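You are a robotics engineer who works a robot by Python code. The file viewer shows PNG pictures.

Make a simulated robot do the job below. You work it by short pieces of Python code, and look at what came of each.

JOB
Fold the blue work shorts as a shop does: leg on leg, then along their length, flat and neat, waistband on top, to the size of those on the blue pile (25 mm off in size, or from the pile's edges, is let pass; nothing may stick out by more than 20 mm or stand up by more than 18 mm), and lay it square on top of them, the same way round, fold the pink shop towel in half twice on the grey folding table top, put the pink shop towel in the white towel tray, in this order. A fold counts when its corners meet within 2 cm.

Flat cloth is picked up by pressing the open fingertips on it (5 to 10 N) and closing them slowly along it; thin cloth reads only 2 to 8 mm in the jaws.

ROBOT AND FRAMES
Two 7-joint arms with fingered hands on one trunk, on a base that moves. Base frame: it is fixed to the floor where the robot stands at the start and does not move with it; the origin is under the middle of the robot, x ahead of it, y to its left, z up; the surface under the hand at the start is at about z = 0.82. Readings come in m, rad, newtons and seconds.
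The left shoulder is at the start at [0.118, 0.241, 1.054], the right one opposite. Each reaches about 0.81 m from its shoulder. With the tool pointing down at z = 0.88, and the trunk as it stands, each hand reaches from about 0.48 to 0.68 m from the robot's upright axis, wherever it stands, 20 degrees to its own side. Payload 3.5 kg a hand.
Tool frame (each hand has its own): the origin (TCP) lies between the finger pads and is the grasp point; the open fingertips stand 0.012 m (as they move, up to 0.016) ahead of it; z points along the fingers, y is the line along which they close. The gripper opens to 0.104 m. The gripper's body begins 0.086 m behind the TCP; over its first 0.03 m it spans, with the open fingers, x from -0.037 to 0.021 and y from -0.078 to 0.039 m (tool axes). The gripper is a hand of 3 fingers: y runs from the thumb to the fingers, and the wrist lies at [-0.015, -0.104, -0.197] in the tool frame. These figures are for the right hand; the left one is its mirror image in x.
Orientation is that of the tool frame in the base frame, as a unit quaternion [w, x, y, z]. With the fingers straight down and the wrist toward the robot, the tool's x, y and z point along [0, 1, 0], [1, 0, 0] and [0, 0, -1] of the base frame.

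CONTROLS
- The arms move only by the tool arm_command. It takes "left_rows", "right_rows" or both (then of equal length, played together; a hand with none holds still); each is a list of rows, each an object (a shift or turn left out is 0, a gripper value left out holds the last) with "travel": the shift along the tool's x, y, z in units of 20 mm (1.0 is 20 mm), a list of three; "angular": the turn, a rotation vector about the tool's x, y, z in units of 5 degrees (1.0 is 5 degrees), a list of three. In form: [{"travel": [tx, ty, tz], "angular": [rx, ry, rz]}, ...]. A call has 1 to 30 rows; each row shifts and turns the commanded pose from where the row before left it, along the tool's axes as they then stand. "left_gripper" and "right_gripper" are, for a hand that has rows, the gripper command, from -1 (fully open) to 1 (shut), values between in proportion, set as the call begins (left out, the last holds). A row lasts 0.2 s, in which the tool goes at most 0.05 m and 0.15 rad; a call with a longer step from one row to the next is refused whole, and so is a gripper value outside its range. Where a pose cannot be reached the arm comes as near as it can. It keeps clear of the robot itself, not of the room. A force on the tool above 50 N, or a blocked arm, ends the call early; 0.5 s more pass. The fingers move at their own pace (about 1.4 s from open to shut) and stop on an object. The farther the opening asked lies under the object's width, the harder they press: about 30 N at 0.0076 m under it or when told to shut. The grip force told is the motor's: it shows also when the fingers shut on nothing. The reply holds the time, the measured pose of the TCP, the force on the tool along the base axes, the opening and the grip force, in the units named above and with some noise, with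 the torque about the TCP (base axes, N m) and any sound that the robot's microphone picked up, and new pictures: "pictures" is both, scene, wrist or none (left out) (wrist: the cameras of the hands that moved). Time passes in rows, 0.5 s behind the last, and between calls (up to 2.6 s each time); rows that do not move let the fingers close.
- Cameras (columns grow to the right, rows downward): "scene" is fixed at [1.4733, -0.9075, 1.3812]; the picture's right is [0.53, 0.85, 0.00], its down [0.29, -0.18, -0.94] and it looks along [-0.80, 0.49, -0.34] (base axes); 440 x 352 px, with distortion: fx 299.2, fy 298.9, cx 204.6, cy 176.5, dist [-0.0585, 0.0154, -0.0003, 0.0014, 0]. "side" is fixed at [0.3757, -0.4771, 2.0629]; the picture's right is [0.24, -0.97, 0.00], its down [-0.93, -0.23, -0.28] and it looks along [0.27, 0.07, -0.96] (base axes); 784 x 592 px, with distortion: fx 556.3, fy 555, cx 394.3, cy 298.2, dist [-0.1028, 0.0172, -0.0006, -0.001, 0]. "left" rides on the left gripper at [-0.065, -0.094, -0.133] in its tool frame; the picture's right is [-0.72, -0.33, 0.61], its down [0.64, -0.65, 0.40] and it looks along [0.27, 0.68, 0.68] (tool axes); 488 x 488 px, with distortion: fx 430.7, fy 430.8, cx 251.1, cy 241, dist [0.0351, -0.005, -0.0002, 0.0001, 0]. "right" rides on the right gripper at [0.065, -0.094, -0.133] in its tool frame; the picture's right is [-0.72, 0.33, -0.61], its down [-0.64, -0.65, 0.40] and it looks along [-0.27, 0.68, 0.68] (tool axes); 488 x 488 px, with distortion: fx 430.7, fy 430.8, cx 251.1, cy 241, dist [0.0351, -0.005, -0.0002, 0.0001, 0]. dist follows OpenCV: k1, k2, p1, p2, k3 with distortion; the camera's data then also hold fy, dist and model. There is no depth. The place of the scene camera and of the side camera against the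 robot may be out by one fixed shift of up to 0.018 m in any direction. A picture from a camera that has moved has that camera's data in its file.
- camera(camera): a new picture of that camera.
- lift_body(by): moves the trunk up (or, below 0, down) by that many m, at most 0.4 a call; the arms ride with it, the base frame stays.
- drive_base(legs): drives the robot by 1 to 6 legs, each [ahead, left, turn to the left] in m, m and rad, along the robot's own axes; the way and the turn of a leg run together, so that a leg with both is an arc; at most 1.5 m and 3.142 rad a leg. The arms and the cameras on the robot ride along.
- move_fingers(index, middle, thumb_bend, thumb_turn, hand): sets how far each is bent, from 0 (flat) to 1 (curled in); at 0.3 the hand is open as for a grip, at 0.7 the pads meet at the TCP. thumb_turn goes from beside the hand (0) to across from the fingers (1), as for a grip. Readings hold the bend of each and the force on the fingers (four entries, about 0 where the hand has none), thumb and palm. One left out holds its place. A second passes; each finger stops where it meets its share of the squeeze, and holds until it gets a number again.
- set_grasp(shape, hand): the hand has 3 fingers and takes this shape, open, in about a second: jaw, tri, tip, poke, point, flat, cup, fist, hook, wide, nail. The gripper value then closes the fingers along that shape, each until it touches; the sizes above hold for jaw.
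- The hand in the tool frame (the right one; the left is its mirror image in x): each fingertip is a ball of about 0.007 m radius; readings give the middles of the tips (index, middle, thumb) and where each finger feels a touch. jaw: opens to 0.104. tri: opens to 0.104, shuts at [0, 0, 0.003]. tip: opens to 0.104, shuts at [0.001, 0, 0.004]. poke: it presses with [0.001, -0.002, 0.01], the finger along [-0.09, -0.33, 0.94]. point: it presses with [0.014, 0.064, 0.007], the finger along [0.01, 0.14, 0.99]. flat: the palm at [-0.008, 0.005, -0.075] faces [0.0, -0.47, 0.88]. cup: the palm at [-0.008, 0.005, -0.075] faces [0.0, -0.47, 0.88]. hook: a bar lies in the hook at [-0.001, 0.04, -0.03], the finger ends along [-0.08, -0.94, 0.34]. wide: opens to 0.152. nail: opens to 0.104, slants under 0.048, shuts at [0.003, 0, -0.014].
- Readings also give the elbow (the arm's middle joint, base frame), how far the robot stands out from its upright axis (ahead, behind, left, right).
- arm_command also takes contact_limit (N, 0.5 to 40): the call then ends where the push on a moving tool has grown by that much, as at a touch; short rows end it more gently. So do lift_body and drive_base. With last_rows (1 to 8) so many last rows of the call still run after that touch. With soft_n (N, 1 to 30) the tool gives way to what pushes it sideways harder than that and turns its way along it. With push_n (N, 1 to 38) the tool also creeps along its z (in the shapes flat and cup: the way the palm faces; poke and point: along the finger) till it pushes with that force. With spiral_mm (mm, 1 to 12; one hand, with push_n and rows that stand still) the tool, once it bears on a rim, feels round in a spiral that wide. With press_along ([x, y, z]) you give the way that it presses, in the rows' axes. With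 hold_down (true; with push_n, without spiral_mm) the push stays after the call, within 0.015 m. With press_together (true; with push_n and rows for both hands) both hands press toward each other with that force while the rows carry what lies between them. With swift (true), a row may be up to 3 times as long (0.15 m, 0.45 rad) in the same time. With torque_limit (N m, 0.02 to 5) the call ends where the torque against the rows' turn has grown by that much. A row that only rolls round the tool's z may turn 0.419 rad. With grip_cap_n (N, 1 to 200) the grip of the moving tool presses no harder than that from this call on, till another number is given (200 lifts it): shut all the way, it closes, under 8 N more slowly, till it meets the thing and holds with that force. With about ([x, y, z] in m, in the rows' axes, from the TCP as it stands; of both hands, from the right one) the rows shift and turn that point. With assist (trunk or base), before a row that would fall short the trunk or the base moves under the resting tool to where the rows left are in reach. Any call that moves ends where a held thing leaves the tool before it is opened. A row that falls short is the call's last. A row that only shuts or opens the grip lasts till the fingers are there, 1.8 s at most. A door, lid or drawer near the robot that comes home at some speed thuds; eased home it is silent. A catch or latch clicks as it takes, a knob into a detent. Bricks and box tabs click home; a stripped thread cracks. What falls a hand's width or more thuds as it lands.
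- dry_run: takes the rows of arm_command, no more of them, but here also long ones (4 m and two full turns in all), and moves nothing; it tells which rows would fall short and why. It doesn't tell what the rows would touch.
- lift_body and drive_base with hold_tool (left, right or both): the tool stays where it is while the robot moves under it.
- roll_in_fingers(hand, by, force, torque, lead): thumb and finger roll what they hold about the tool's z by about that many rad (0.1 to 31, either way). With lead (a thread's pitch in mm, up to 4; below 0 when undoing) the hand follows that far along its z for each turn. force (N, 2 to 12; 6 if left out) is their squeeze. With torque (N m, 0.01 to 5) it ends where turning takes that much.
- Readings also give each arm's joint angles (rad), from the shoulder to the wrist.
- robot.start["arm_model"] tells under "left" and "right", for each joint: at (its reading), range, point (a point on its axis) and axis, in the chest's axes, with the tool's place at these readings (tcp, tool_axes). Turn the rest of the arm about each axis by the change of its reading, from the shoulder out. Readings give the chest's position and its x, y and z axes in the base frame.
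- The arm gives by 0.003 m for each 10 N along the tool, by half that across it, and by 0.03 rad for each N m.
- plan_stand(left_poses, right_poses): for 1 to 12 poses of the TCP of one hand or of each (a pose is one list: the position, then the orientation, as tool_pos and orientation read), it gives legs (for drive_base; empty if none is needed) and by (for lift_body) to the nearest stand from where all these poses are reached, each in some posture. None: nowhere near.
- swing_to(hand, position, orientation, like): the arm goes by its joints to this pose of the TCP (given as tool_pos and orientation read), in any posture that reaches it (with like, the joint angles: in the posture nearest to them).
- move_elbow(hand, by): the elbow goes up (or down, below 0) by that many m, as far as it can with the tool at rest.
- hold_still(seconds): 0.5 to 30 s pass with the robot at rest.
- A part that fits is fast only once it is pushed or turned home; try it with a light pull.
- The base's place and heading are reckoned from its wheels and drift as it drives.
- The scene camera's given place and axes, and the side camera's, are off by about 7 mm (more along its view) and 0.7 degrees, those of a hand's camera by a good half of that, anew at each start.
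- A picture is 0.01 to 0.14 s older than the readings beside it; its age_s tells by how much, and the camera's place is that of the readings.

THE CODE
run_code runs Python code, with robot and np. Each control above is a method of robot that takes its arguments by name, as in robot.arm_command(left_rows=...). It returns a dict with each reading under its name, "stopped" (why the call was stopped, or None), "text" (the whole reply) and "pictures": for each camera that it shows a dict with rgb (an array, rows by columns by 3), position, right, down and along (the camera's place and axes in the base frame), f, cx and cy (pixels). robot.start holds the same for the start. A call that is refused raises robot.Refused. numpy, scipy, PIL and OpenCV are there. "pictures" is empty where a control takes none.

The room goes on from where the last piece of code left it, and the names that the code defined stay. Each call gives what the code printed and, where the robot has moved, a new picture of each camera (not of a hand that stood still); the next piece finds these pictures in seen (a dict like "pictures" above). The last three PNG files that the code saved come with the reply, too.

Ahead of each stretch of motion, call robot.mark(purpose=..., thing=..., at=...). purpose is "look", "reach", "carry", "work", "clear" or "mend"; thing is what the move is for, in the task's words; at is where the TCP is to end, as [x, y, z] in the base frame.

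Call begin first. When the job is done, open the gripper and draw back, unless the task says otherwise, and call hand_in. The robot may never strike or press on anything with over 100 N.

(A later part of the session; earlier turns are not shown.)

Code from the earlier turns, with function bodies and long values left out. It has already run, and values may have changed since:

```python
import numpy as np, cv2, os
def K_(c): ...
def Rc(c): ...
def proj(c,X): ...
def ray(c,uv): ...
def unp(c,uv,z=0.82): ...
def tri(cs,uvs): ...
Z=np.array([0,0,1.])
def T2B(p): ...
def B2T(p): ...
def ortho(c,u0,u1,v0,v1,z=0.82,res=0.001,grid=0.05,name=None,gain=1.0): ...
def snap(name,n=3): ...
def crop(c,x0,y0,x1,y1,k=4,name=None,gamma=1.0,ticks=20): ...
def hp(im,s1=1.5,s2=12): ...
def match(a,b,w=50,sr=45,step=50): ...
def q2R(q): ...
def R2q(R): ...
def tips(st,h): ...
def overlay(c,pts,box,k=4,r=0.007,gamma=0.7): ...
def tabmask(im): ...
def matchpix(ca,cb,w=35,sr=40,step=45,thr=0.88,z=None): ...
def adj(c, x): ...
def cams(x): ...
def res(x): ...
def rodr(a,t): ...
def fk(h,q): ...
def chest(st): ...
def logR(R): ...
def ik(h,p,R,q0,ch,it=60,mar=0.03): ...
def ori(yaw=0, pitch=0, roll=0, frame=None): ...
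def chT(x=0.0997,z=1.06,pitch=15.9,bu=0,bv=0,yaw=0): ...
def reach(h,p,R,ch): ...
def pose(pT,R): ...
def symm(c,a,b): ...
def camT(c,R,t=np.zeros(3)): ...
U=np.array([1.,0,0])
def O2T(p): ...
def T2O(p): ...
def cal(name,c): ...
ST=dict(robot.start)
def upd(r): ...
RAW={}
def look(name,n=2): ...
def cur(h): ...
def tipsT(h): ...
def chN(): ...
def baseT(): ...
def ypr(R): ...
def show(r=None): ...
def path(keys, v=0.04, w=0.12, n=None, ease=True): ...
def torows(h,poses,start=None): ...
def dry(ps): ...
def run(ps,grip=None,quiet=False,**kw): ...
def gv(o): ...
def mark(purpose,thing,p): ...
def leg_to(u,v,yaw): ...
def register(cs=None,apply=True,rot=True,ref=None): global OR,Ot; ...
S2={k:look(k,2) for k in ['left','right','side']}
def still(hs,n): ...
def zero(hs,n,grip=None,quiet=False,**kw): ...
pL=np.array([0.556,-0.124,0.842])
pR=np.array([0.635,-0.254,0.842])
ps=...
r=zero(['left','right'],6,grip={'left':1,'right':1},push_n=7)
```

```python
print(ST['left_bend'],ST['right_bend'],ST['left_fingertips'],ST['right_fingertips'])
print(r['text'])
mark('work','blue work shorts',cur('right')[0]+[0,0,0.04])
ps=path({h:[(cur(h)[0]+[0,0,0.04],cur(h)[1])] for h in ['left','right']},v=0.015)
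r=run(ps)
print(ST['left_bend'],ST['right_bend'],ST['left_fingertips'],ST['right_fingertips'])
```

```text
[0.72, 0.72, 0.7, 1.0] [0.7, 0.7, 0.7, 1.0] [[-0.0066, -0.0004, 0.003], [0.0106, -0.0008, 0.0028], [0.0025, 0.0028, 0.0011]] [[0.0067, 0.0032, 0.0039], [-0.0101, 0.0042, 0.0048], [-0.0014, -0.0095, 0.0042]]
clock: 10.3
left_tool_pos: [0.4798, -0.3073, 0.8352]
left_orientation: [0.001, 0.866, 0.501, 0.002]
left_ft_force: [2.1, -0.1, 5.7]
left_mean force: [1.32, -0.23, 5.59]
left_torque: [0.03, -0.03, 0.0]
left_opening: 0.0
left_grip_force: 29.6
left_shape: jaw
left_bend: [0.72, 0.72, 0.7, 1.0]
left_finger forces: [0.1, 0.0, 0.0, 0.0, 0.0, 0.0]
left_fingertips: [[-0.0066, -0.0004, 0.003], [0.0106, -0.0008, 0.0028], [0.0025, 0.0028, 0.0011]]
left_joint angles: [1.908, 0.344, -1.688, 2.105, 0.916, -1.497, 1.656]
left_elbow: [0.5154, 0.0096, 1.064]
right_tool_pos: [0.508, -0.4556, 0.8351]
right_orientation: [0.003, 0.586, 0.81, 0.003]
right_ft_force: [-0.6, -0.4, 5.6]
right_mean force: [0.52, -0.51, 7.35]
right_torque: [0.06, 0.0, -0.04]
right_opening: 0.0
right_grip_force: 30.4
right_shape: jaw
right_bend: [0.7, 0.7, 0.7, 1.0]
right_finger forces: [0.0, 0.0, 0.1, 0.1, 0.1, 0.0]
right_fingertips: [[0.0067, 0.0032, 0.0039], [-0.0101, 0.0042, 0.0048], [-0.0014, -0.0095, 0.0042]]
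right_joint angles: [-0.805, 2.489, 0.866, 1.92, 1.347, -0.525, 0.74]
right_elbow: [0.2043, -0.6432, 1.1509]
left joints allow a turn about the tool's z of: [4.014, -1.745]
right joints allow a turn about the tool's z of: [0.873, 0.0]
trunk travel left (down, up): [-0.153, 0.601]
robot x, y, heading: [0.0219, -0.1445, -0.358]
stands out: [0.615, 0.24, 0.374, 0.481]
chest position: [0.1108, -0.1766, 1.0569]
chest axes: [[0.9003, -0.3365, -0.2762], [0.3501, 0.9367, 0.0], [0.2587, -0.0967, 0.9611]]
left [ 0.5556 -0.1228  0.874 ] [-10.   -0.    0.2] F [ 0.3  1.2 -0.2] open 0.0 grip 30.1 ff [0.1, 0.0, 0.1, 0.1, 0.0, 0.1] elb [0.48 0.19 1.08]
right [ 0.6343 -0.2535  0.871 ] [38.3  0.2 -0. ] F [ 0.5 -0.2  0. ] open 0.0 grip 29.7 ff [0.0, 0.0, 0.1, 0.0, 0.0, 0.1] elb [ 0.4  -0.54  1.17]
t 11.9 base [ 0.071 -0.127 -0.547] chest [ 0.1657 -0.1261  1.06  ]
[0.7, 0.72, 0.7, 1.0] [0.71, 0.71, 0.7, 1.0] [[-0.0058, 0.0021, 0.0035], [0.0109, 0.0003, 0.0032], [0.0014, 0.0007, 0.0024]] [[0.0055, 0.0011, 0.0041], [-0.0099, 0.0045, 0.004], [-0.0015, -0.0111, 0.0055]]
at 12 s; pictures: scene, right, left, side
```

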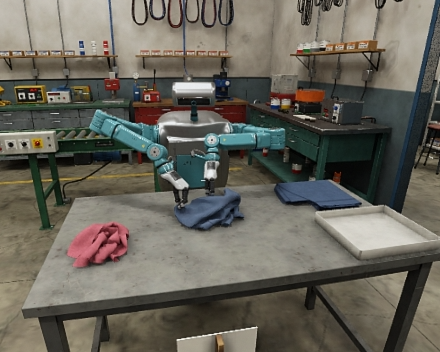

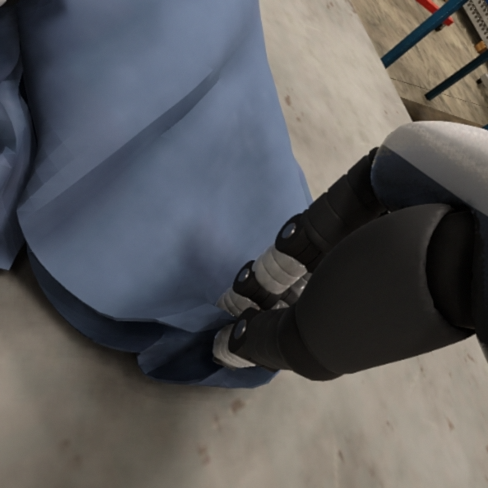

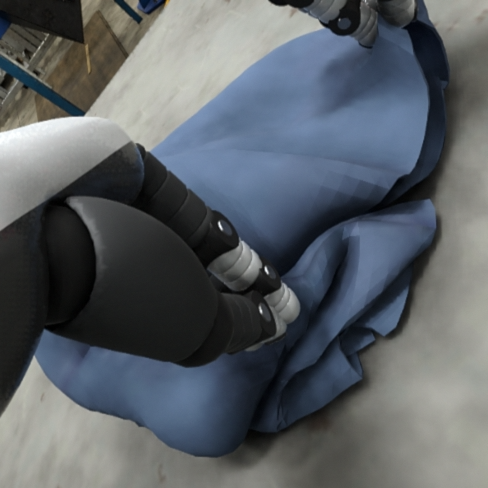

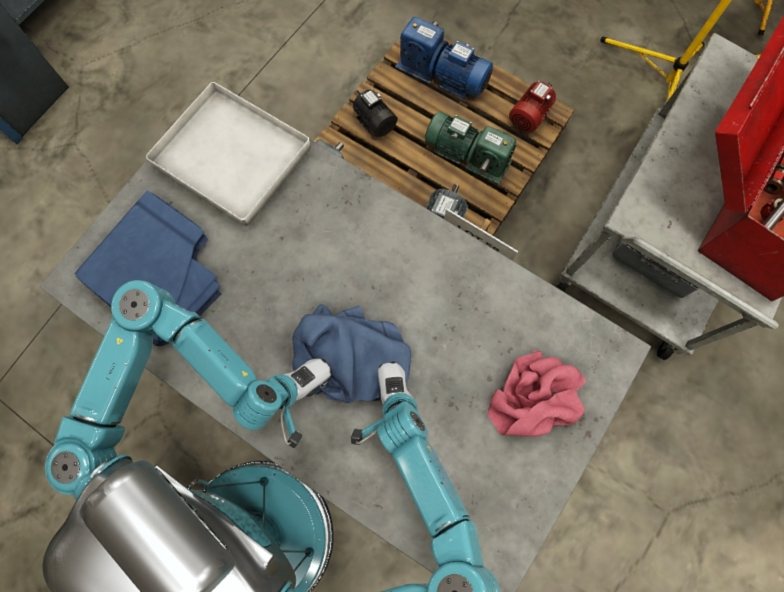

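```python
S3={k:look(k,2) for k in ['left','right','side']}
crop(S3['left'],180,160,470,470,3,'a.png',0.55);crop(S3['right'],0,150,330,420,3,'b.png',0.55)
ortho(S3['side'],0.46,0.82,-0.33,0.07,z=0.83,res=0.0004,name='c.png',gain=1.4,grid=0.02);
for z in [0.82,0.83,0.84]: print(unp(S3['left'],[(362,378),(358,349),(398,328),(436,235),(430,200),(250,433),(330,330)],z))
```

```text
[[ 0.5338 -0.1243  0.82  ]
 [ 0.5445 -0.1315  0.82  ]
 [ 0.5379 -0.1511  0.82  ]
 [ 0.5556 -0.193   0.82  ]
 [ 0.5705 -0.2048  0.82  ]
 [ 0.5549 -0.0626  0.82  ]
 [ 0.5616 -0.1273  0.82  ]]
[[ 0.5292 -0.1266  0.83  ]
 [ 0.5393 -0.1334  0.83  ]
 [ 0.5331 -0.1519  0.83  ]
 [ 0.5499 -0.1916  0.83  ]
 [ 0.5639 -0.2027  0.83  ]
 [ 0.5492 -0.0683  0.83  ]
 [ 0.5555 -0.1295  0.83  ]]
[[ 0.5247 -0.1289  0.84  ]
 [ 0.5341 -0.1354  0.84  ]
 [ 0.5283 -0.1528  0.84  ]
 [ 0.5441 -0.1901  0.84  ]
 [ 0.5573 -0.2006  0.84  ]
 [ 0.5434 -0.074   0.84  ]
 [ 0.5494 -0.1316  0.84  ]]
at 18 s; pictures: a.png, b.png, c.png
```

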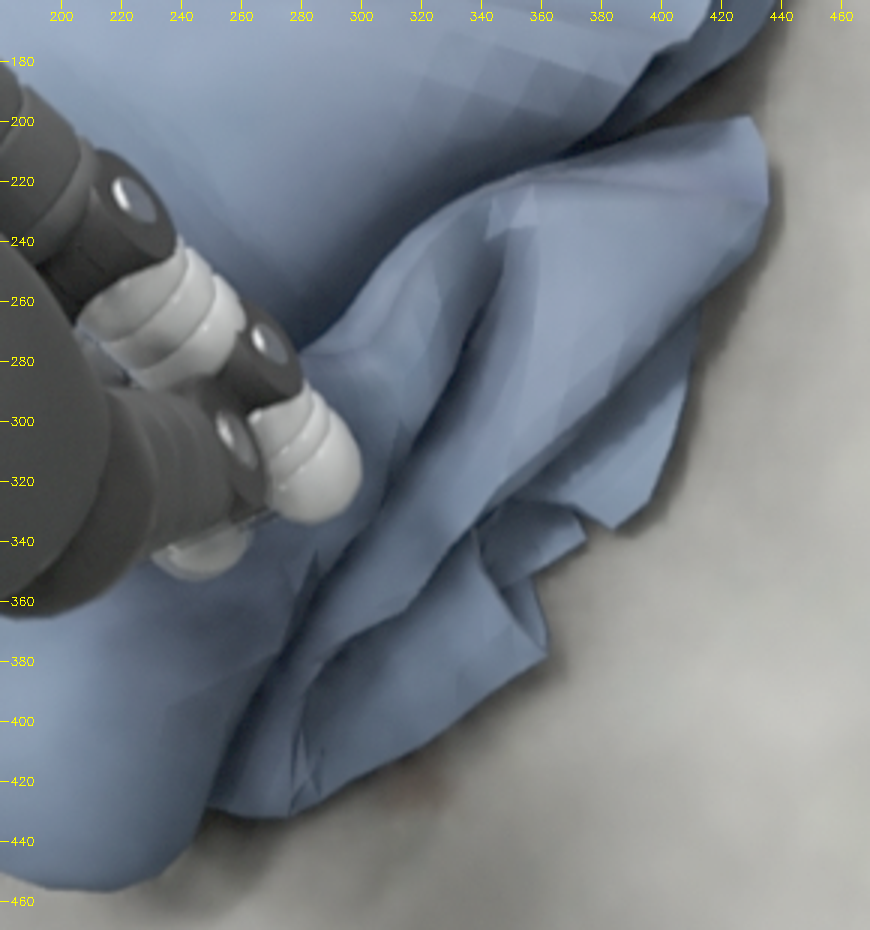

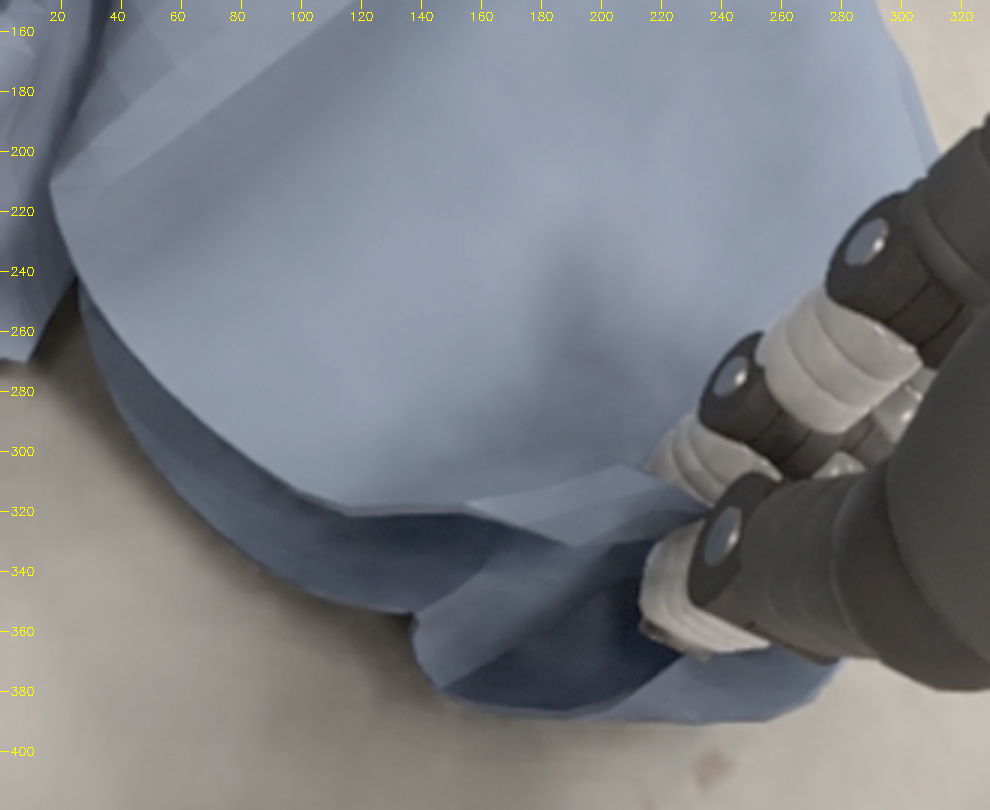

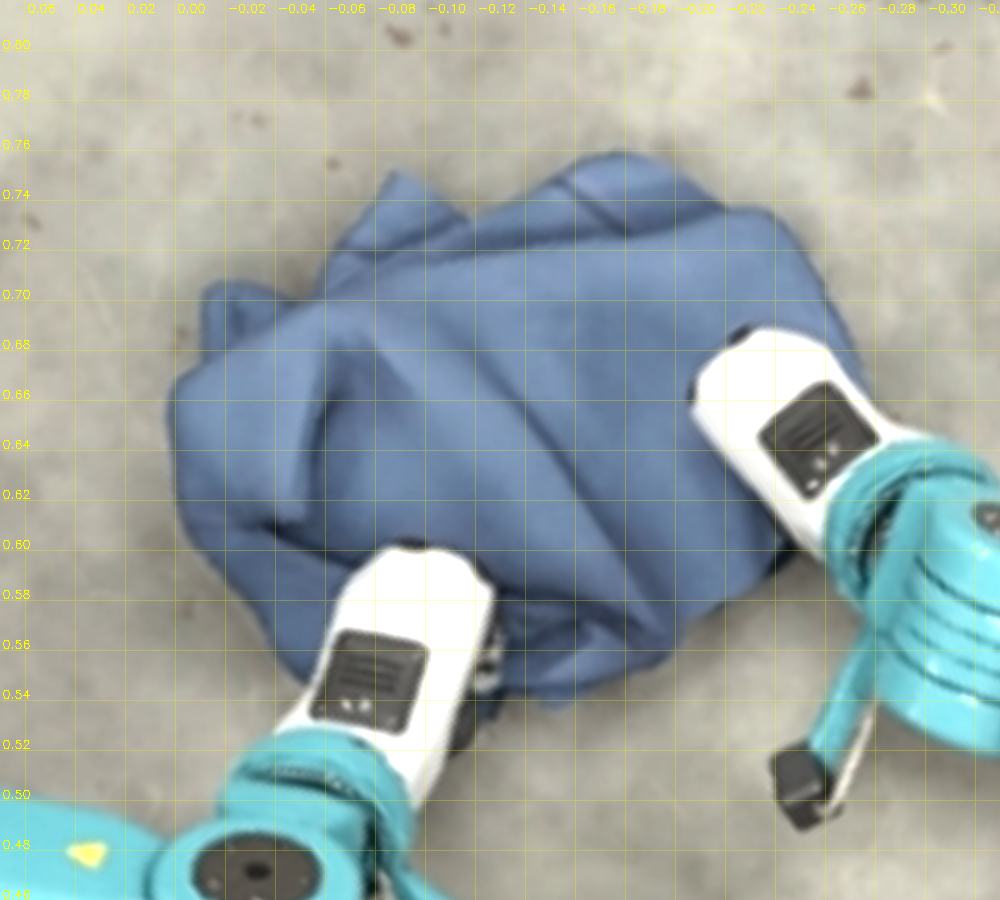

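```python
e=np.array([0.534,-0.114,0]);d=rodr(Z,np.radians(-15))@U
pL=e+0.013*d+[0,0,0.841]
mark('mend','blue work shorts',pL)
ps=path({'left':[(pL+[-0.003,0,0.028],ori(-14,9)),(pL,ori(-15,12))]},v=0.015,w=0.08)
r=run(ps,grip={'left':gv(0.04)})
r=zero(['left'],5,push_n=7)
print(tipsT('left'),ST['left_torque'])
```

```text
left [ 0.5462 -0.1174  0.841 ] [-14.8  12.3  -0.1] F [-0.8 -0.4  0.6] open 0.0382 grip 0.1 ff [0.0, 0.0, 0.1, 0.0, 0.0, 0.0] elb [0.48 0.2  1.06]
right [ 0.6342 -0.2538  0.8711] [38.3  0.2 -0. ] F [ 0.1  0.4 -0.3] open 0.0 grip 30.3 ff [0.0, 0.0, 0.0, 0.0, 0.0, 0.1] elb [ 0.4  -0.54  1.17]
t 19.7 base [ 0.071 -0.127 -0.547] chest [ 0.1645 -0.1264  1.0608]
left [ 0.5468 -0.1183  0.8371] [-14.8  12.1  -0.1] F [-1.5  1.4  6.7] open 0.0402 grip 0.1 ff [0.0, 0.1, 0.1, 0.1, 5.8, 0.0] elb [0.48 0.21 1.06]
right [ 0.6339 -0.2536  0.8712] [38.3  0.2 -0. ] F [ 0.1  0.6 -0.3] open 0.0 grip 29.6 ff [0.1, 0.1, 0.0, 0.1, 0.0, 0.1] elb [ 0.4  -0.54  1.17]
t 21.2 base [ 0.071 -0.127 -0.547] chest [ 0.164  -0.1263  1.0609]
[[ 0.5714 -0.1314  0.8396]
 [ 0.5762 -0.1145  0.8395]
 [ 0.52   -0.1113  0.8283]] [0.06, 0.15, -0.01]
at 21 s; pictures: scene, left, side
```

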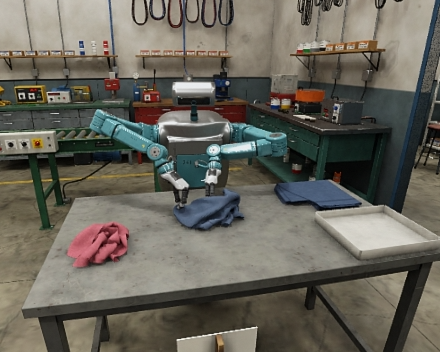

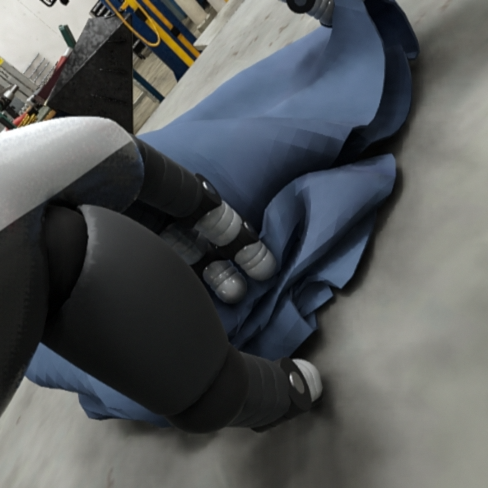

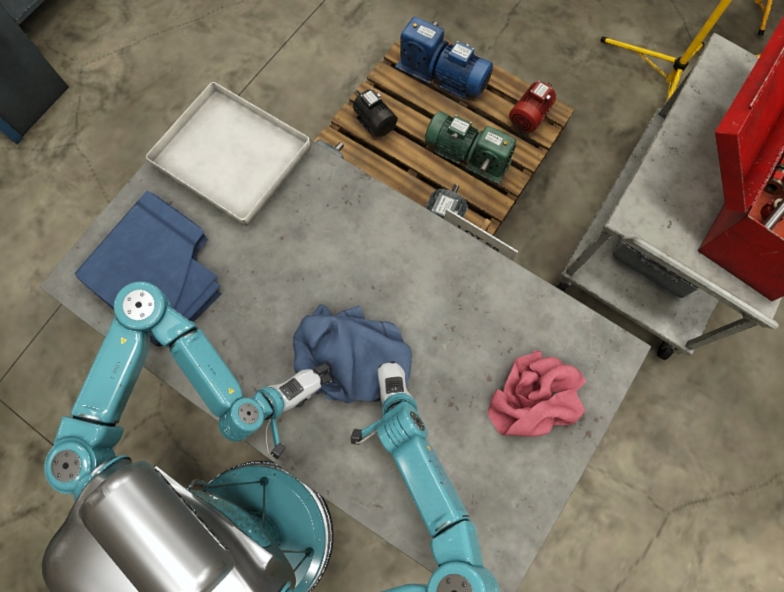

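```python
p,R=cur('left')
ps={'left':[(p+[0,0,-dz],ori(-14.8,pt)) for dz,pt in [(0.002,13.5),(0.0035,15),(0.004,16),(0.004,16),(0.004,16)]]}
r=run(ps,grip={'left':1},push_n=7)
print(tipsT('left'),ST['left_fingertips'],ST['left_bend'])
```

```text
left [ 0.5463 -0.1192  0.8372] [-15.1  16.3   0.4] F [ 1.2 -0.4  5.5] open 0.0063 grip 0.1 ff [0.0, 0.0, 0.0, 0.0, 1.5, 0.0] elb [0.48 0.2  1.05]
right [ 0.634  -0.2537  0.8714] [38.3  0.2 -0. ] F [-0.3 -0.   0.4] open 0.0 grip 29.8 ff [0.0, 0.0, 0.1, 0.0, 0.0, 0.1] elb [ 0.4  -0.54  1.16]
t 22.7 base [ 0.071 -0.127 -0.547] chest [ 0.1641 -0.1263  1.0608]
[[ 0.5553 -0.1271  0.8345]
 [ 0.5625 -0.1123  0.8362]
 [ 0.5332 -0.1161  0.8293]] [[-0.0053, 0.0095, 0.0055], [0.0108, 0.013, 0.0049], [-0.0005, -0.0152, 0.0038]] [0.66, 0.65, 0.66, 1.0]
at 23 s; pictures: scene, left, side
```

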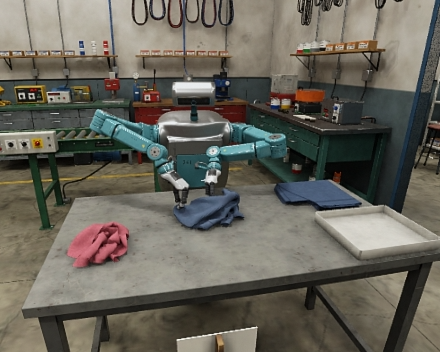

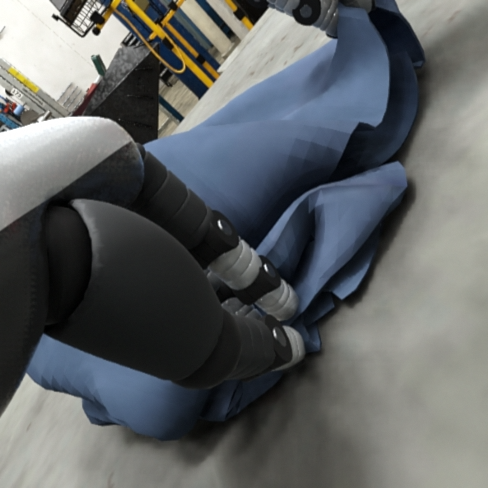

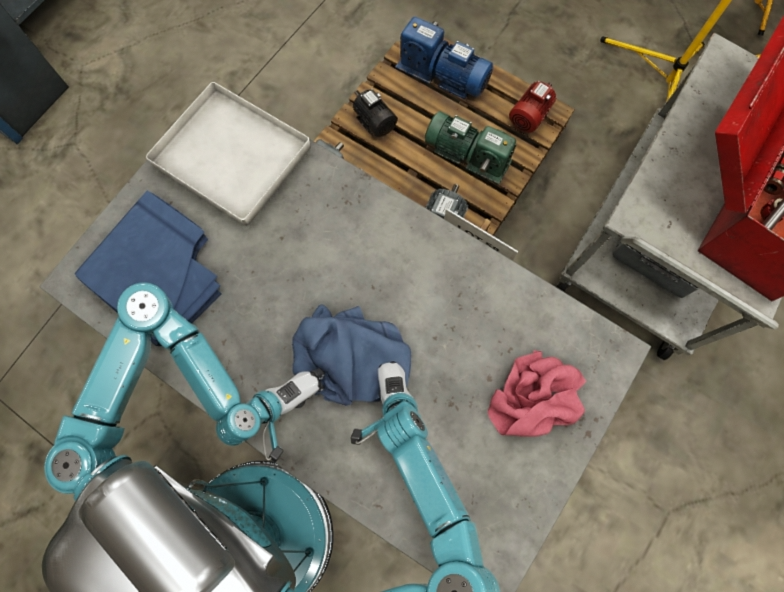

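```python
def look(name,n=1):
    rs=[upd(robot.camera(camera=name)) for i in range(n)]
    c=dict(rs[-1]['pictures'][name]);c['rgb']=np.mean([x['pictures'][name]['rgb'].astype(float) for x in rs],0).round().astype(np.uint8)
    c['position']=np.mean([x['pictures'][name]['position'] for x in rs],0)
    RAW[name]=c
    return cal(name,c)
def gap(h):
    t=np.array(ST[h+'_fingertips']);return np.round([t[0,1]-t[2,1],t[1,1]-t[2,1]],4)
c=look('left');show();print(gap('left'),gap('right'))
crop(c,180,160,470,470,3,'a.png',0.55);
```

```text
left [ 0.5463 -0.1192  0.8372] [-15.1  16.3   0.4] F [ 1.2 -0.4  5.5] open 0.0063 grip 0.1 ff [0.0, 0.0, 0.0, 0.0, 1.5, 0.0] elb [0.48 0.2  1.05]
right [ 0.634  -0.2537  0.8714] [38.3  0.2 -0. ] F [-0.3 -0.   0.4] open 0.0 grip 29.8 ff [0.0, 0.0, 0.1, 0.0, 0.0, 0.1] elb [ 0.4  -0.54  1.16]
t 22.7 base [ 0.071 -0.127 -0.547] chest [ 0.1641 -0.1263  1.0608]
[0.0247 0.0282] [0.0098 0.0135]
at 24 s; pictures: a.png
```

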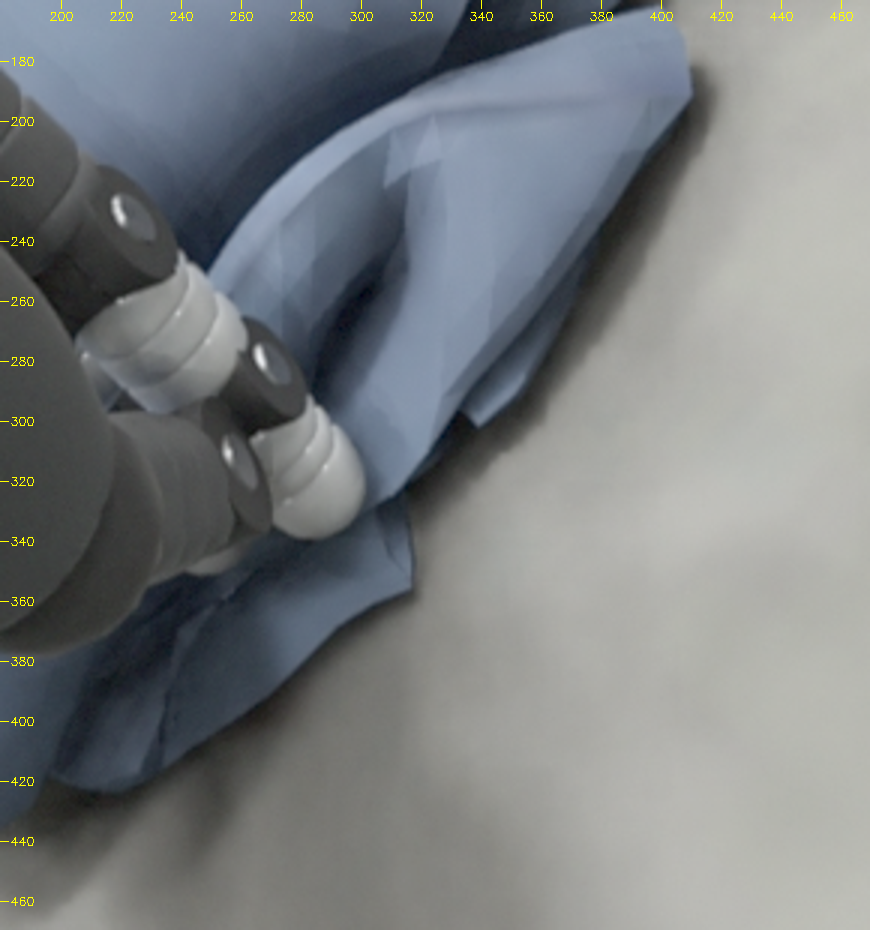

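```python
def frame(z,y):
    z=np.array(z,float);z/=np.linalg.norm(z);y=np.array(y,float);y-=z*(y@z);y/=np.linalg.norm(y);return np.stack([np.cross(y,z),y,z],1)
def sim(ps,ch=None,q0=None,verbose=True):
    out={}
    for h,P_ in ps.items():
        q=np.array(ST[h+'_joint angles'] if q0 is None else q0[h]);worst=0;lo=9;
        for p,R in P_:
            q,n,j=ik(h,p,R,q,ch or chN(),it=30,mar=0.01);worst=max(worst,n)
            for k in (3,4,5):
                if j[k,0]>0.28: lo=min(lo,j[k,2])
        out[h]=q
        if verbose: print('sim',h,'err',round(worst,4),'lowest joint over table',round(lo,3),'q',q.round(2),'elbow',j[3].round(2))
    return out
pl,Rl=cur('left');pr,Rr=cur('right')
ps=path({'left':[(pl+[-0.01,0.01,0.06],ori(-12,12)),([0.52,0.02,1.0],frame([0,-0.7,-0.7],[1,0,0])),([0.53,0.09,1.08],frame([0,-1,-0.15],[1,0,0]))],
         'right':[(pr+[0,0,0.05],ori(36,5)),([0.645,-0.235,1.17],ori(30,30)),([0.65,-0.21,1.46],ori(25,55))]},v=0.035)
dry(ps);sim(ps);
```

```text
dry: 19 rows; right hand would fall short: row 17, 18, 19 (row 17: joint 2 at its end (1 is at the shoulder); short by 0.021 m and 0.035 rad; another posture of the arm reaches the last pose; with assist the robot looks for a place from which the rows are in reach)
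left fingertips at the last pose, as now bent (base frame): [[0.524, -0.096, 1.082], [0.53, -0.097, 1.065], [0.531, -0.096, 1.074]]
right fingertips at the last pose, as now bent (base frame): [[0.541, -0.413, 1.458], [0.546, -0.432, 1.46], [0.537, -0.422, 1.45]]
sim left err 0.0001 lowest joint over table 1.019 q [ 1.83  1.69 -1.41  2.27  2.63 -0.4   0.52] elbow [0.18 0.42 1.06]
sim right err 0.0504 lowest joint over table 1.079 q [-0.37  2.56  1.7   1.28  1.41 -0.87  0.7 ] elbow [ 0.3  -0.51  1.3 ]
at 24 s; pictures: scene, side
```

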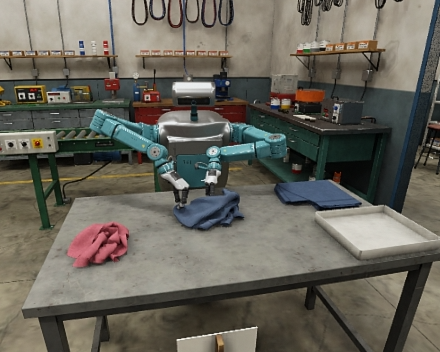

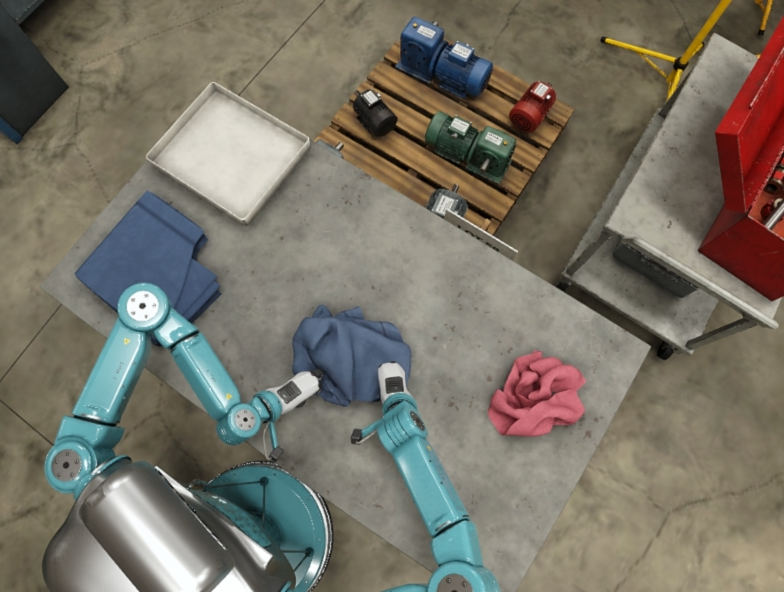

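```python
for end,o in [([0.64,-0.22,1.48],ori(45,62)),([0.62,-0.25,1.48],ori(40,62)),([0.62,-0.22,1.5],ori(50,70))]:
    ps=path({'left':[(pl+[-0.01,0.01,0.06],ori(-12,12)),([0.52,0.02,1.0],frame([0,-0.7,-0.7],[1,0,0])),([0.53,0.09,1.08],frame([0,-1,-0.15],[1,0,0]))],
         'right':[(pr+[0,0,0.05],ori(38,5)),([0.635,-0.24,1.17],ori(42,33)),(end,o)]},v=0.035)
    dry(ps);sim(ps)
```

```text
dry: 19 rows; right hand would fall short: row 19 (row 19: joint 2 at its end (1 is at the shoulder); short by 0.017 m and 0.017 rad; another posture of the arm reaches the last pose; with assist the robot looks for a place from which the rows are in reach)
left fingertips at the last pose, as now bent (base frame): [[0.524, -0.096, 1.083], [0.53, -0.097, 1.066], [0.532, -0.096, 1.074]]
right fingertips at the last pose, as now bent (base frame): [[0.526, -0.418, 1.479], [0.536, -0.435, 1.481], [0.526, -0.428, 1.469]]
sim left err 0.0001 lowest joint over table 1.02 q [ 1.83  1.69 -1.41  2.27  2.63 -0.4   0.52] elbow [0.18 0.42 1.06]
sim right err 0.0078 lowest joint over table 1.079 q [-0.33  2.56  1.51  1.14  2.23 -0.56 -0.  ] elbow [ 0.34 -0.51  1.27]
dry: 19 rows; every row is in reach
left fingertips at the last pose, as now bent (base frame): [[0.524, -0.096, 1.082], [0.53, -0.097, 1.065], [0.532, -0.096, 1.074]]
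right fingertips at the last pose, as now bent (base frame): [[0.497, -0.44, 1.479], [0.506, -0.457, 1.481], [0.497, -0.45, 1.469]]
sim left err 0.0001 lowest joint over table 1.02 q [ 1.83  1.69 -1.41  2.27  2.63 -0.4   0.52] elbow [0.18 0.42 1.06]
sim right err 0.0002 lowest joint over table 1.079 q [-0.3   2.49  1.56  1.22  2.01 -0.64  0.18] elbow [ 0.32 -0.53  1.27]
dry: 20 rows; every row is in reach
left fingertips at the last pose, as now bent (base frame): [[0.524, -0.096, 1.083], [0.53, -0.097, 1.065], [0.531, -0.096, 1.074]]
right fingertips at the last pose, as now bent (base frame): [[0.507, -0.411, 1.499], [0.518, -0.427, 1.501], [0.51, -0.42, 1.489]]
sim left err 0.0001 lowest joint over table 1.02 q [ 1.84  1.69 -1.41  2.27  2.63 -0.4   0.52] elbow [0.18 0.42 1.06]
sim right err 0.0002 lowest joint over table 1.079 q [-0.45  2.54  1.74  1.16  2.16 -0.52 -0.04] elbow [ 0.35 -0.52  1.26]
at 24 s; pictures: scene, side
```

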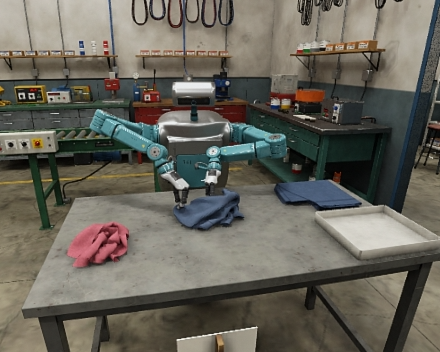

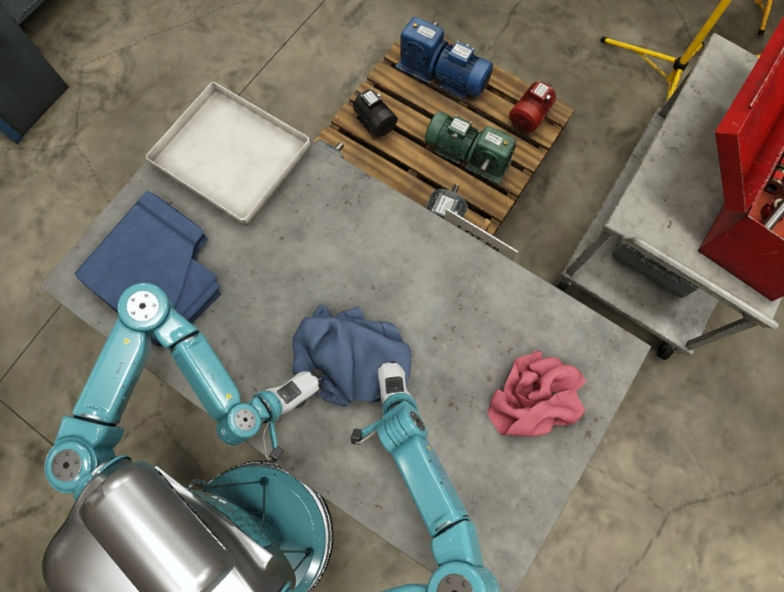

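```python
mark('work','blue work shorts',[0.62,-0.22,1.5])
ps=path({'left':[(pl+[-0.015,0.015,0.06],ori(-12,12)),([0.50,0.03,1.0],frame([0,-0.7,-0.7],[1,0,0])),([0.53,0.09,1.08],frame([0,-1,-0.15],[1,0,0]))],
         'right':[(pr+[0,0,0.04],ori(38,5)),([0.635,-0.24,1.17],ori(42,33)),([0.62,-0.22,1.5],ori(50,70))]},v=0.032)
r=run(ps,grip={'left':gv(0.08)})
print(gap('right'))
S={k:look(k,2) for k in ['scene','side','left','right']}
crop(S['scene'],130,20,270,240,5,'a.png',0.7);crop(S['left'],0,0,488,488,2,'b.png',0.7,40);crop(S['side'],280,220,500,460,4,'c.png',0.7);
```

```text
left [ 0.5161 -0.0495  0.949 ] [ -6.3   7.  -15.7] F [ 0.3 -0.1 -0.4] open 0.0794 grip 0.1 ff [0.1, 0.0, 0.0, 0.0, 0.0, 0.0] elb [0.42 0.31 1.09]
right [ 0.6337 -0.2473  1.0438] [39.5 19.1 -0.1] F [ 0.1  0.8 -0.8] open 0.0 grip 29.6 ff [0.1, 0.0, 0.0, 0.1, 0.0, 0.1] elb [ 0.34 -0.58  1.19]
t 25.6 base [ 0.071 -0.127 -0.547] chest [ 0.1667 -0.1256  1.057 ]
[0.009  0.0112]
at 26 s; pictures: scene, right, left, side, a.png, b.png, c.png
```

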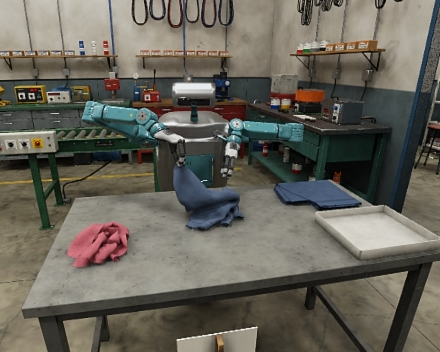

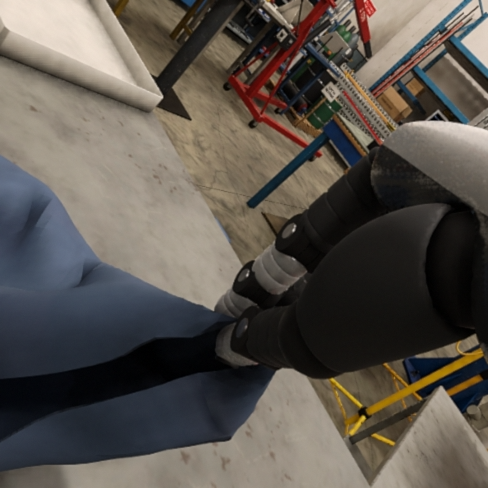

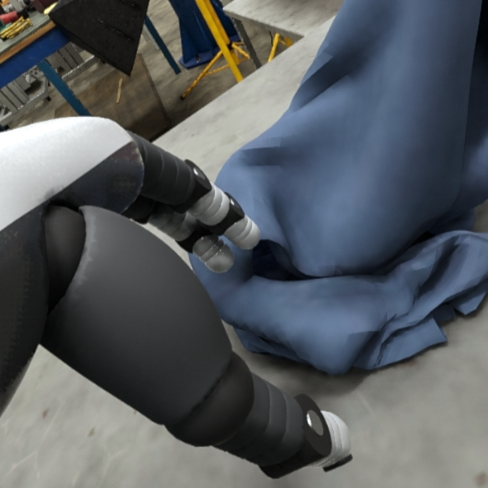

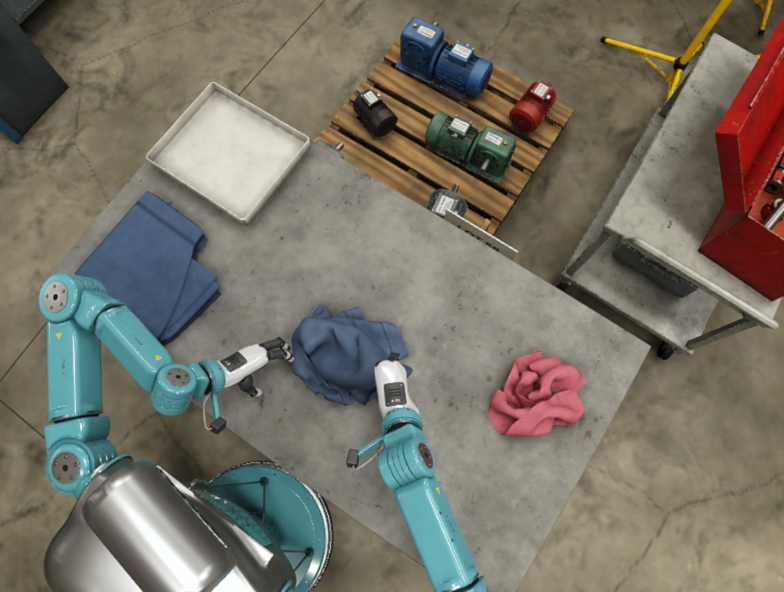

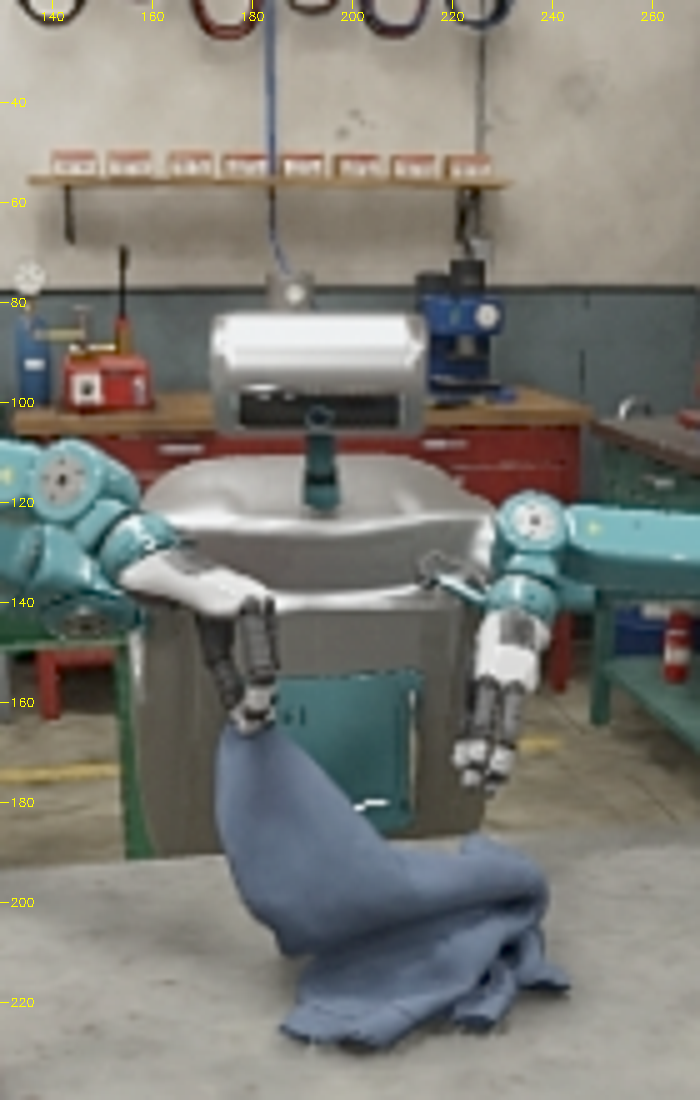

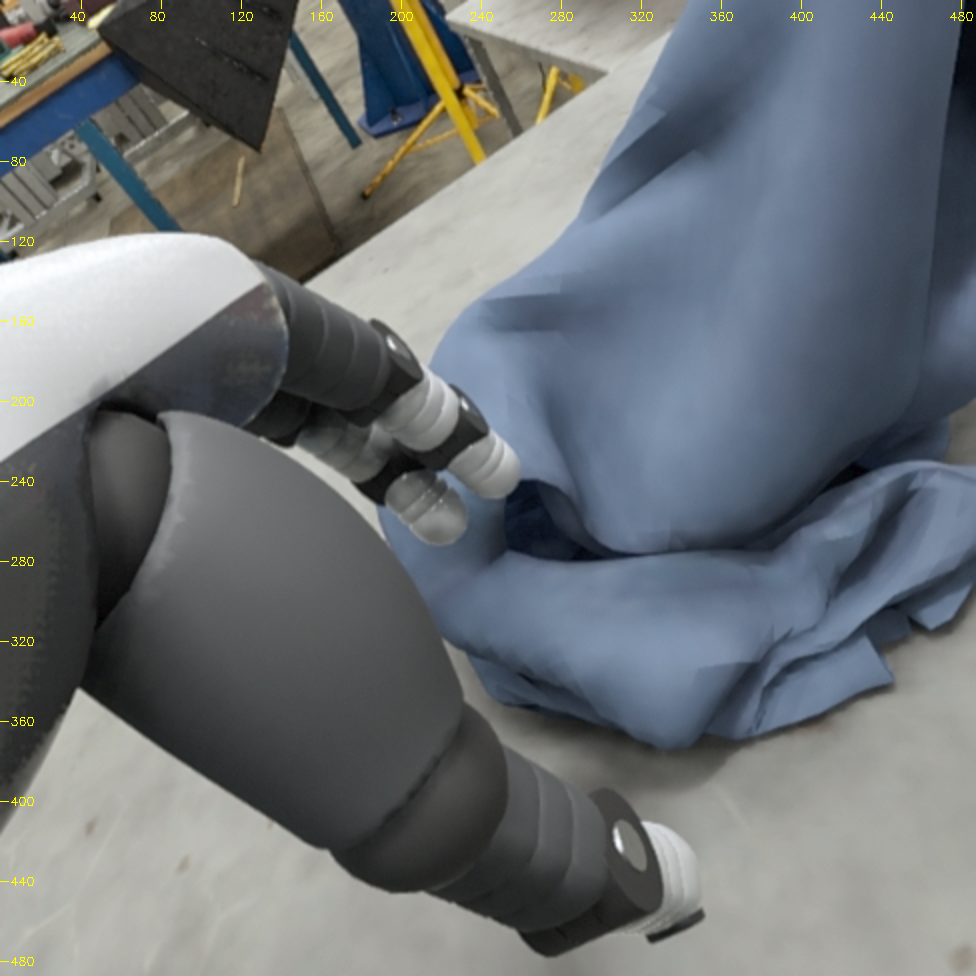

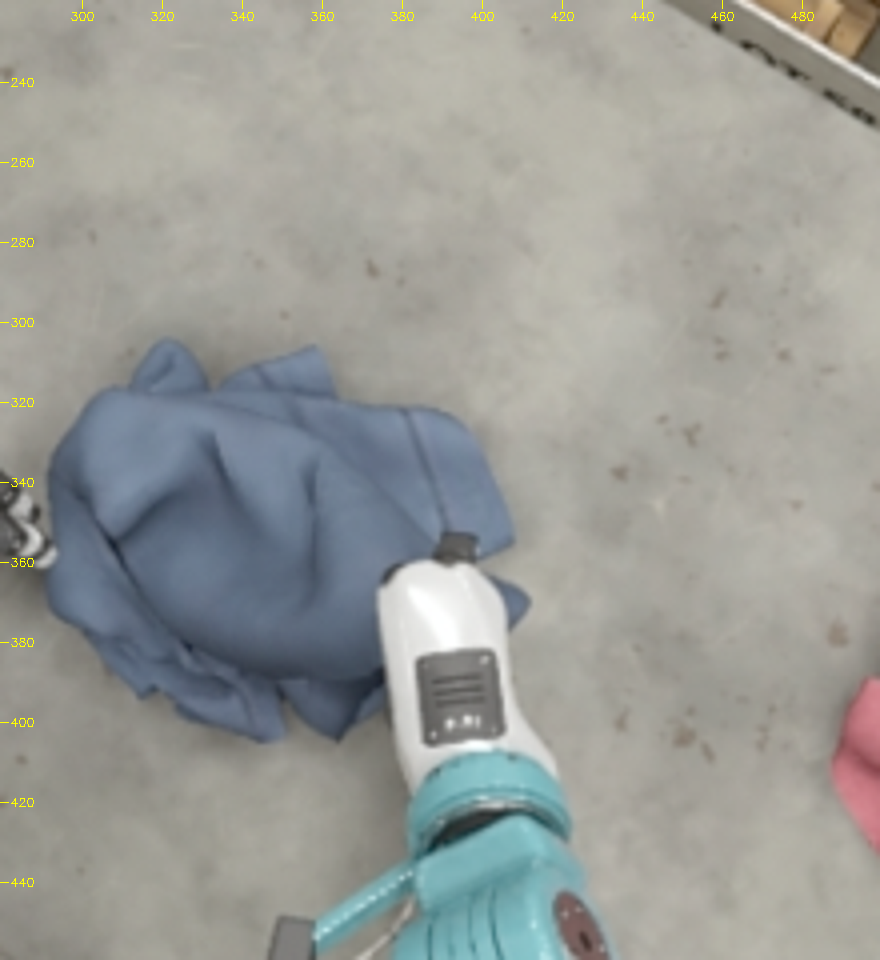

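```python
print(r['stopped']);print(r['text']);print(len(ps['right']),[np.round(p[0],3) for p in ps['right']])
ortho(S['side'],0.46,0.82,-0.33,0.07,z=0.83,res=0.0004,name='a.png',gain=1.4,grid=0.02);
crop(S['scene'],165,175,260,240,12,'b.png',0.7);
```

```text
None
clock: 25.6
left_tool_pos: [0.4666, -0.2236, 0.949]
left_orientation: [0.123, 0.844, 0.515, -0.084]
left_ft_force: [0.2, -0.2, -0.4]
left_torque: [0.0, 0.0, 0.02]
left_opening: 0.0794
left_grip_force: 0.1
left_shape: jaw
left_bend: [0.39, 0.4, 0.39, 0.99]
left_finger forces: [0.1, 0.0, 0.0, 0.0, 0.0, 0.0]
left_fingertips: [[-0.0064, 0.0473, 0.0039], [0.0121, 0.0475, 0.0039], [-0.0001, -0.0478, 0.0025]]
left_joint angles: [2.007, 0.81, -1.405, 2.513, 1.073, -1.443, 1.721]
left_elbow: [0.4947, 0.1491, 1.094]
left hand out of reach, approached as far as the arm can: row 7 (row 7: joint 4 at its end (1 is at the shoulder); short by 0.024 m and 0.122 rad)
right_tool_pos: [0.5096, -0.4497, 1.0438]
right_orientation: [0.096, 0.569, 0.806, 0.135]
right_ft_force: [0.4, 0.7, -0.8]
right_torque: [-0.02, 0.02, 0.01]
right_opening: 0.0
right_grip_force: 29.6
right_shape: jaw
right_bend: [0.71, 0.71, 0.7, 1.0]
right_finger forces: [0.1, 0.0, 0.0, 0.1, 0.0, 0.1]
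right_fingertips: [[0.0066, -0.0001, 0.0031], [-0.0124, 0.0021, 0.0031], [-0.0023, -0.0091, 0.0049]]
right_joint angles: [-0.511, 2.276, 1.105, 1.993, 1.635, -0.618, 0.532]
right_elbow: [0.1235, -0.6624, 1.193]
left joints allow a turn about the tool's z of: [4.363, -1.396]
right joints allow a turn about the tool's z of: [1.222, -1.396]
trunk travel left (down, up): [-0.153, 0.601]
robot x, y, heading: [0.0219, -0.1445, -0.358]
stands out: [0.609, 0.24, 0.505, 0.526]
chest position: [0.1122, -0.1758, 1.057]
chest axes: [[0.9001, -0.3364, -0.277], [0.3501, 0.9367, -0.0001], [0.2595, -0.0969, 0.9609]]
22 [array([ 0.634, -0.254,  0.88 ]), array([ 0.634, -0.254,  0.9  ]), array([ 0.634, -0.254,  0.922]), array([ 0.634, -0.253,  0.949]), array([ 0.634, -0.252,  0.978]), array([ 0.634, -0.25 ,  1.009]), array([ 0.635, -0.248,  1.042]), array([ 0.635, -0.246,  1.076]), array([ 0.635, -0.244,  1.109]), array([ 0.635, -0.242,  1.142]), array([ 0.635, -0.24 ,  1.174]), array([ 0.635, -0.238,  1.205]), array([ 0.634, -0.236,  1.236]), array([ 0.633, -0.234,  1.267]), array([ 0.632, -0.233,  1.298]), array([ 0.631, -0.231,  1.329]), array([ 0.629, -0.229,  1.36 ]), array([ 0.627, -0.227,  1.391]), array([ 0.625, -0.225,  1.422]), array([ 0.623, -0.223,  1.453]), array([ 0.621, -0.221,  1.484]), array([ 0.62, -0.22,  1.5 ])]
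at 26 s; pictures: a.png, b.png
```

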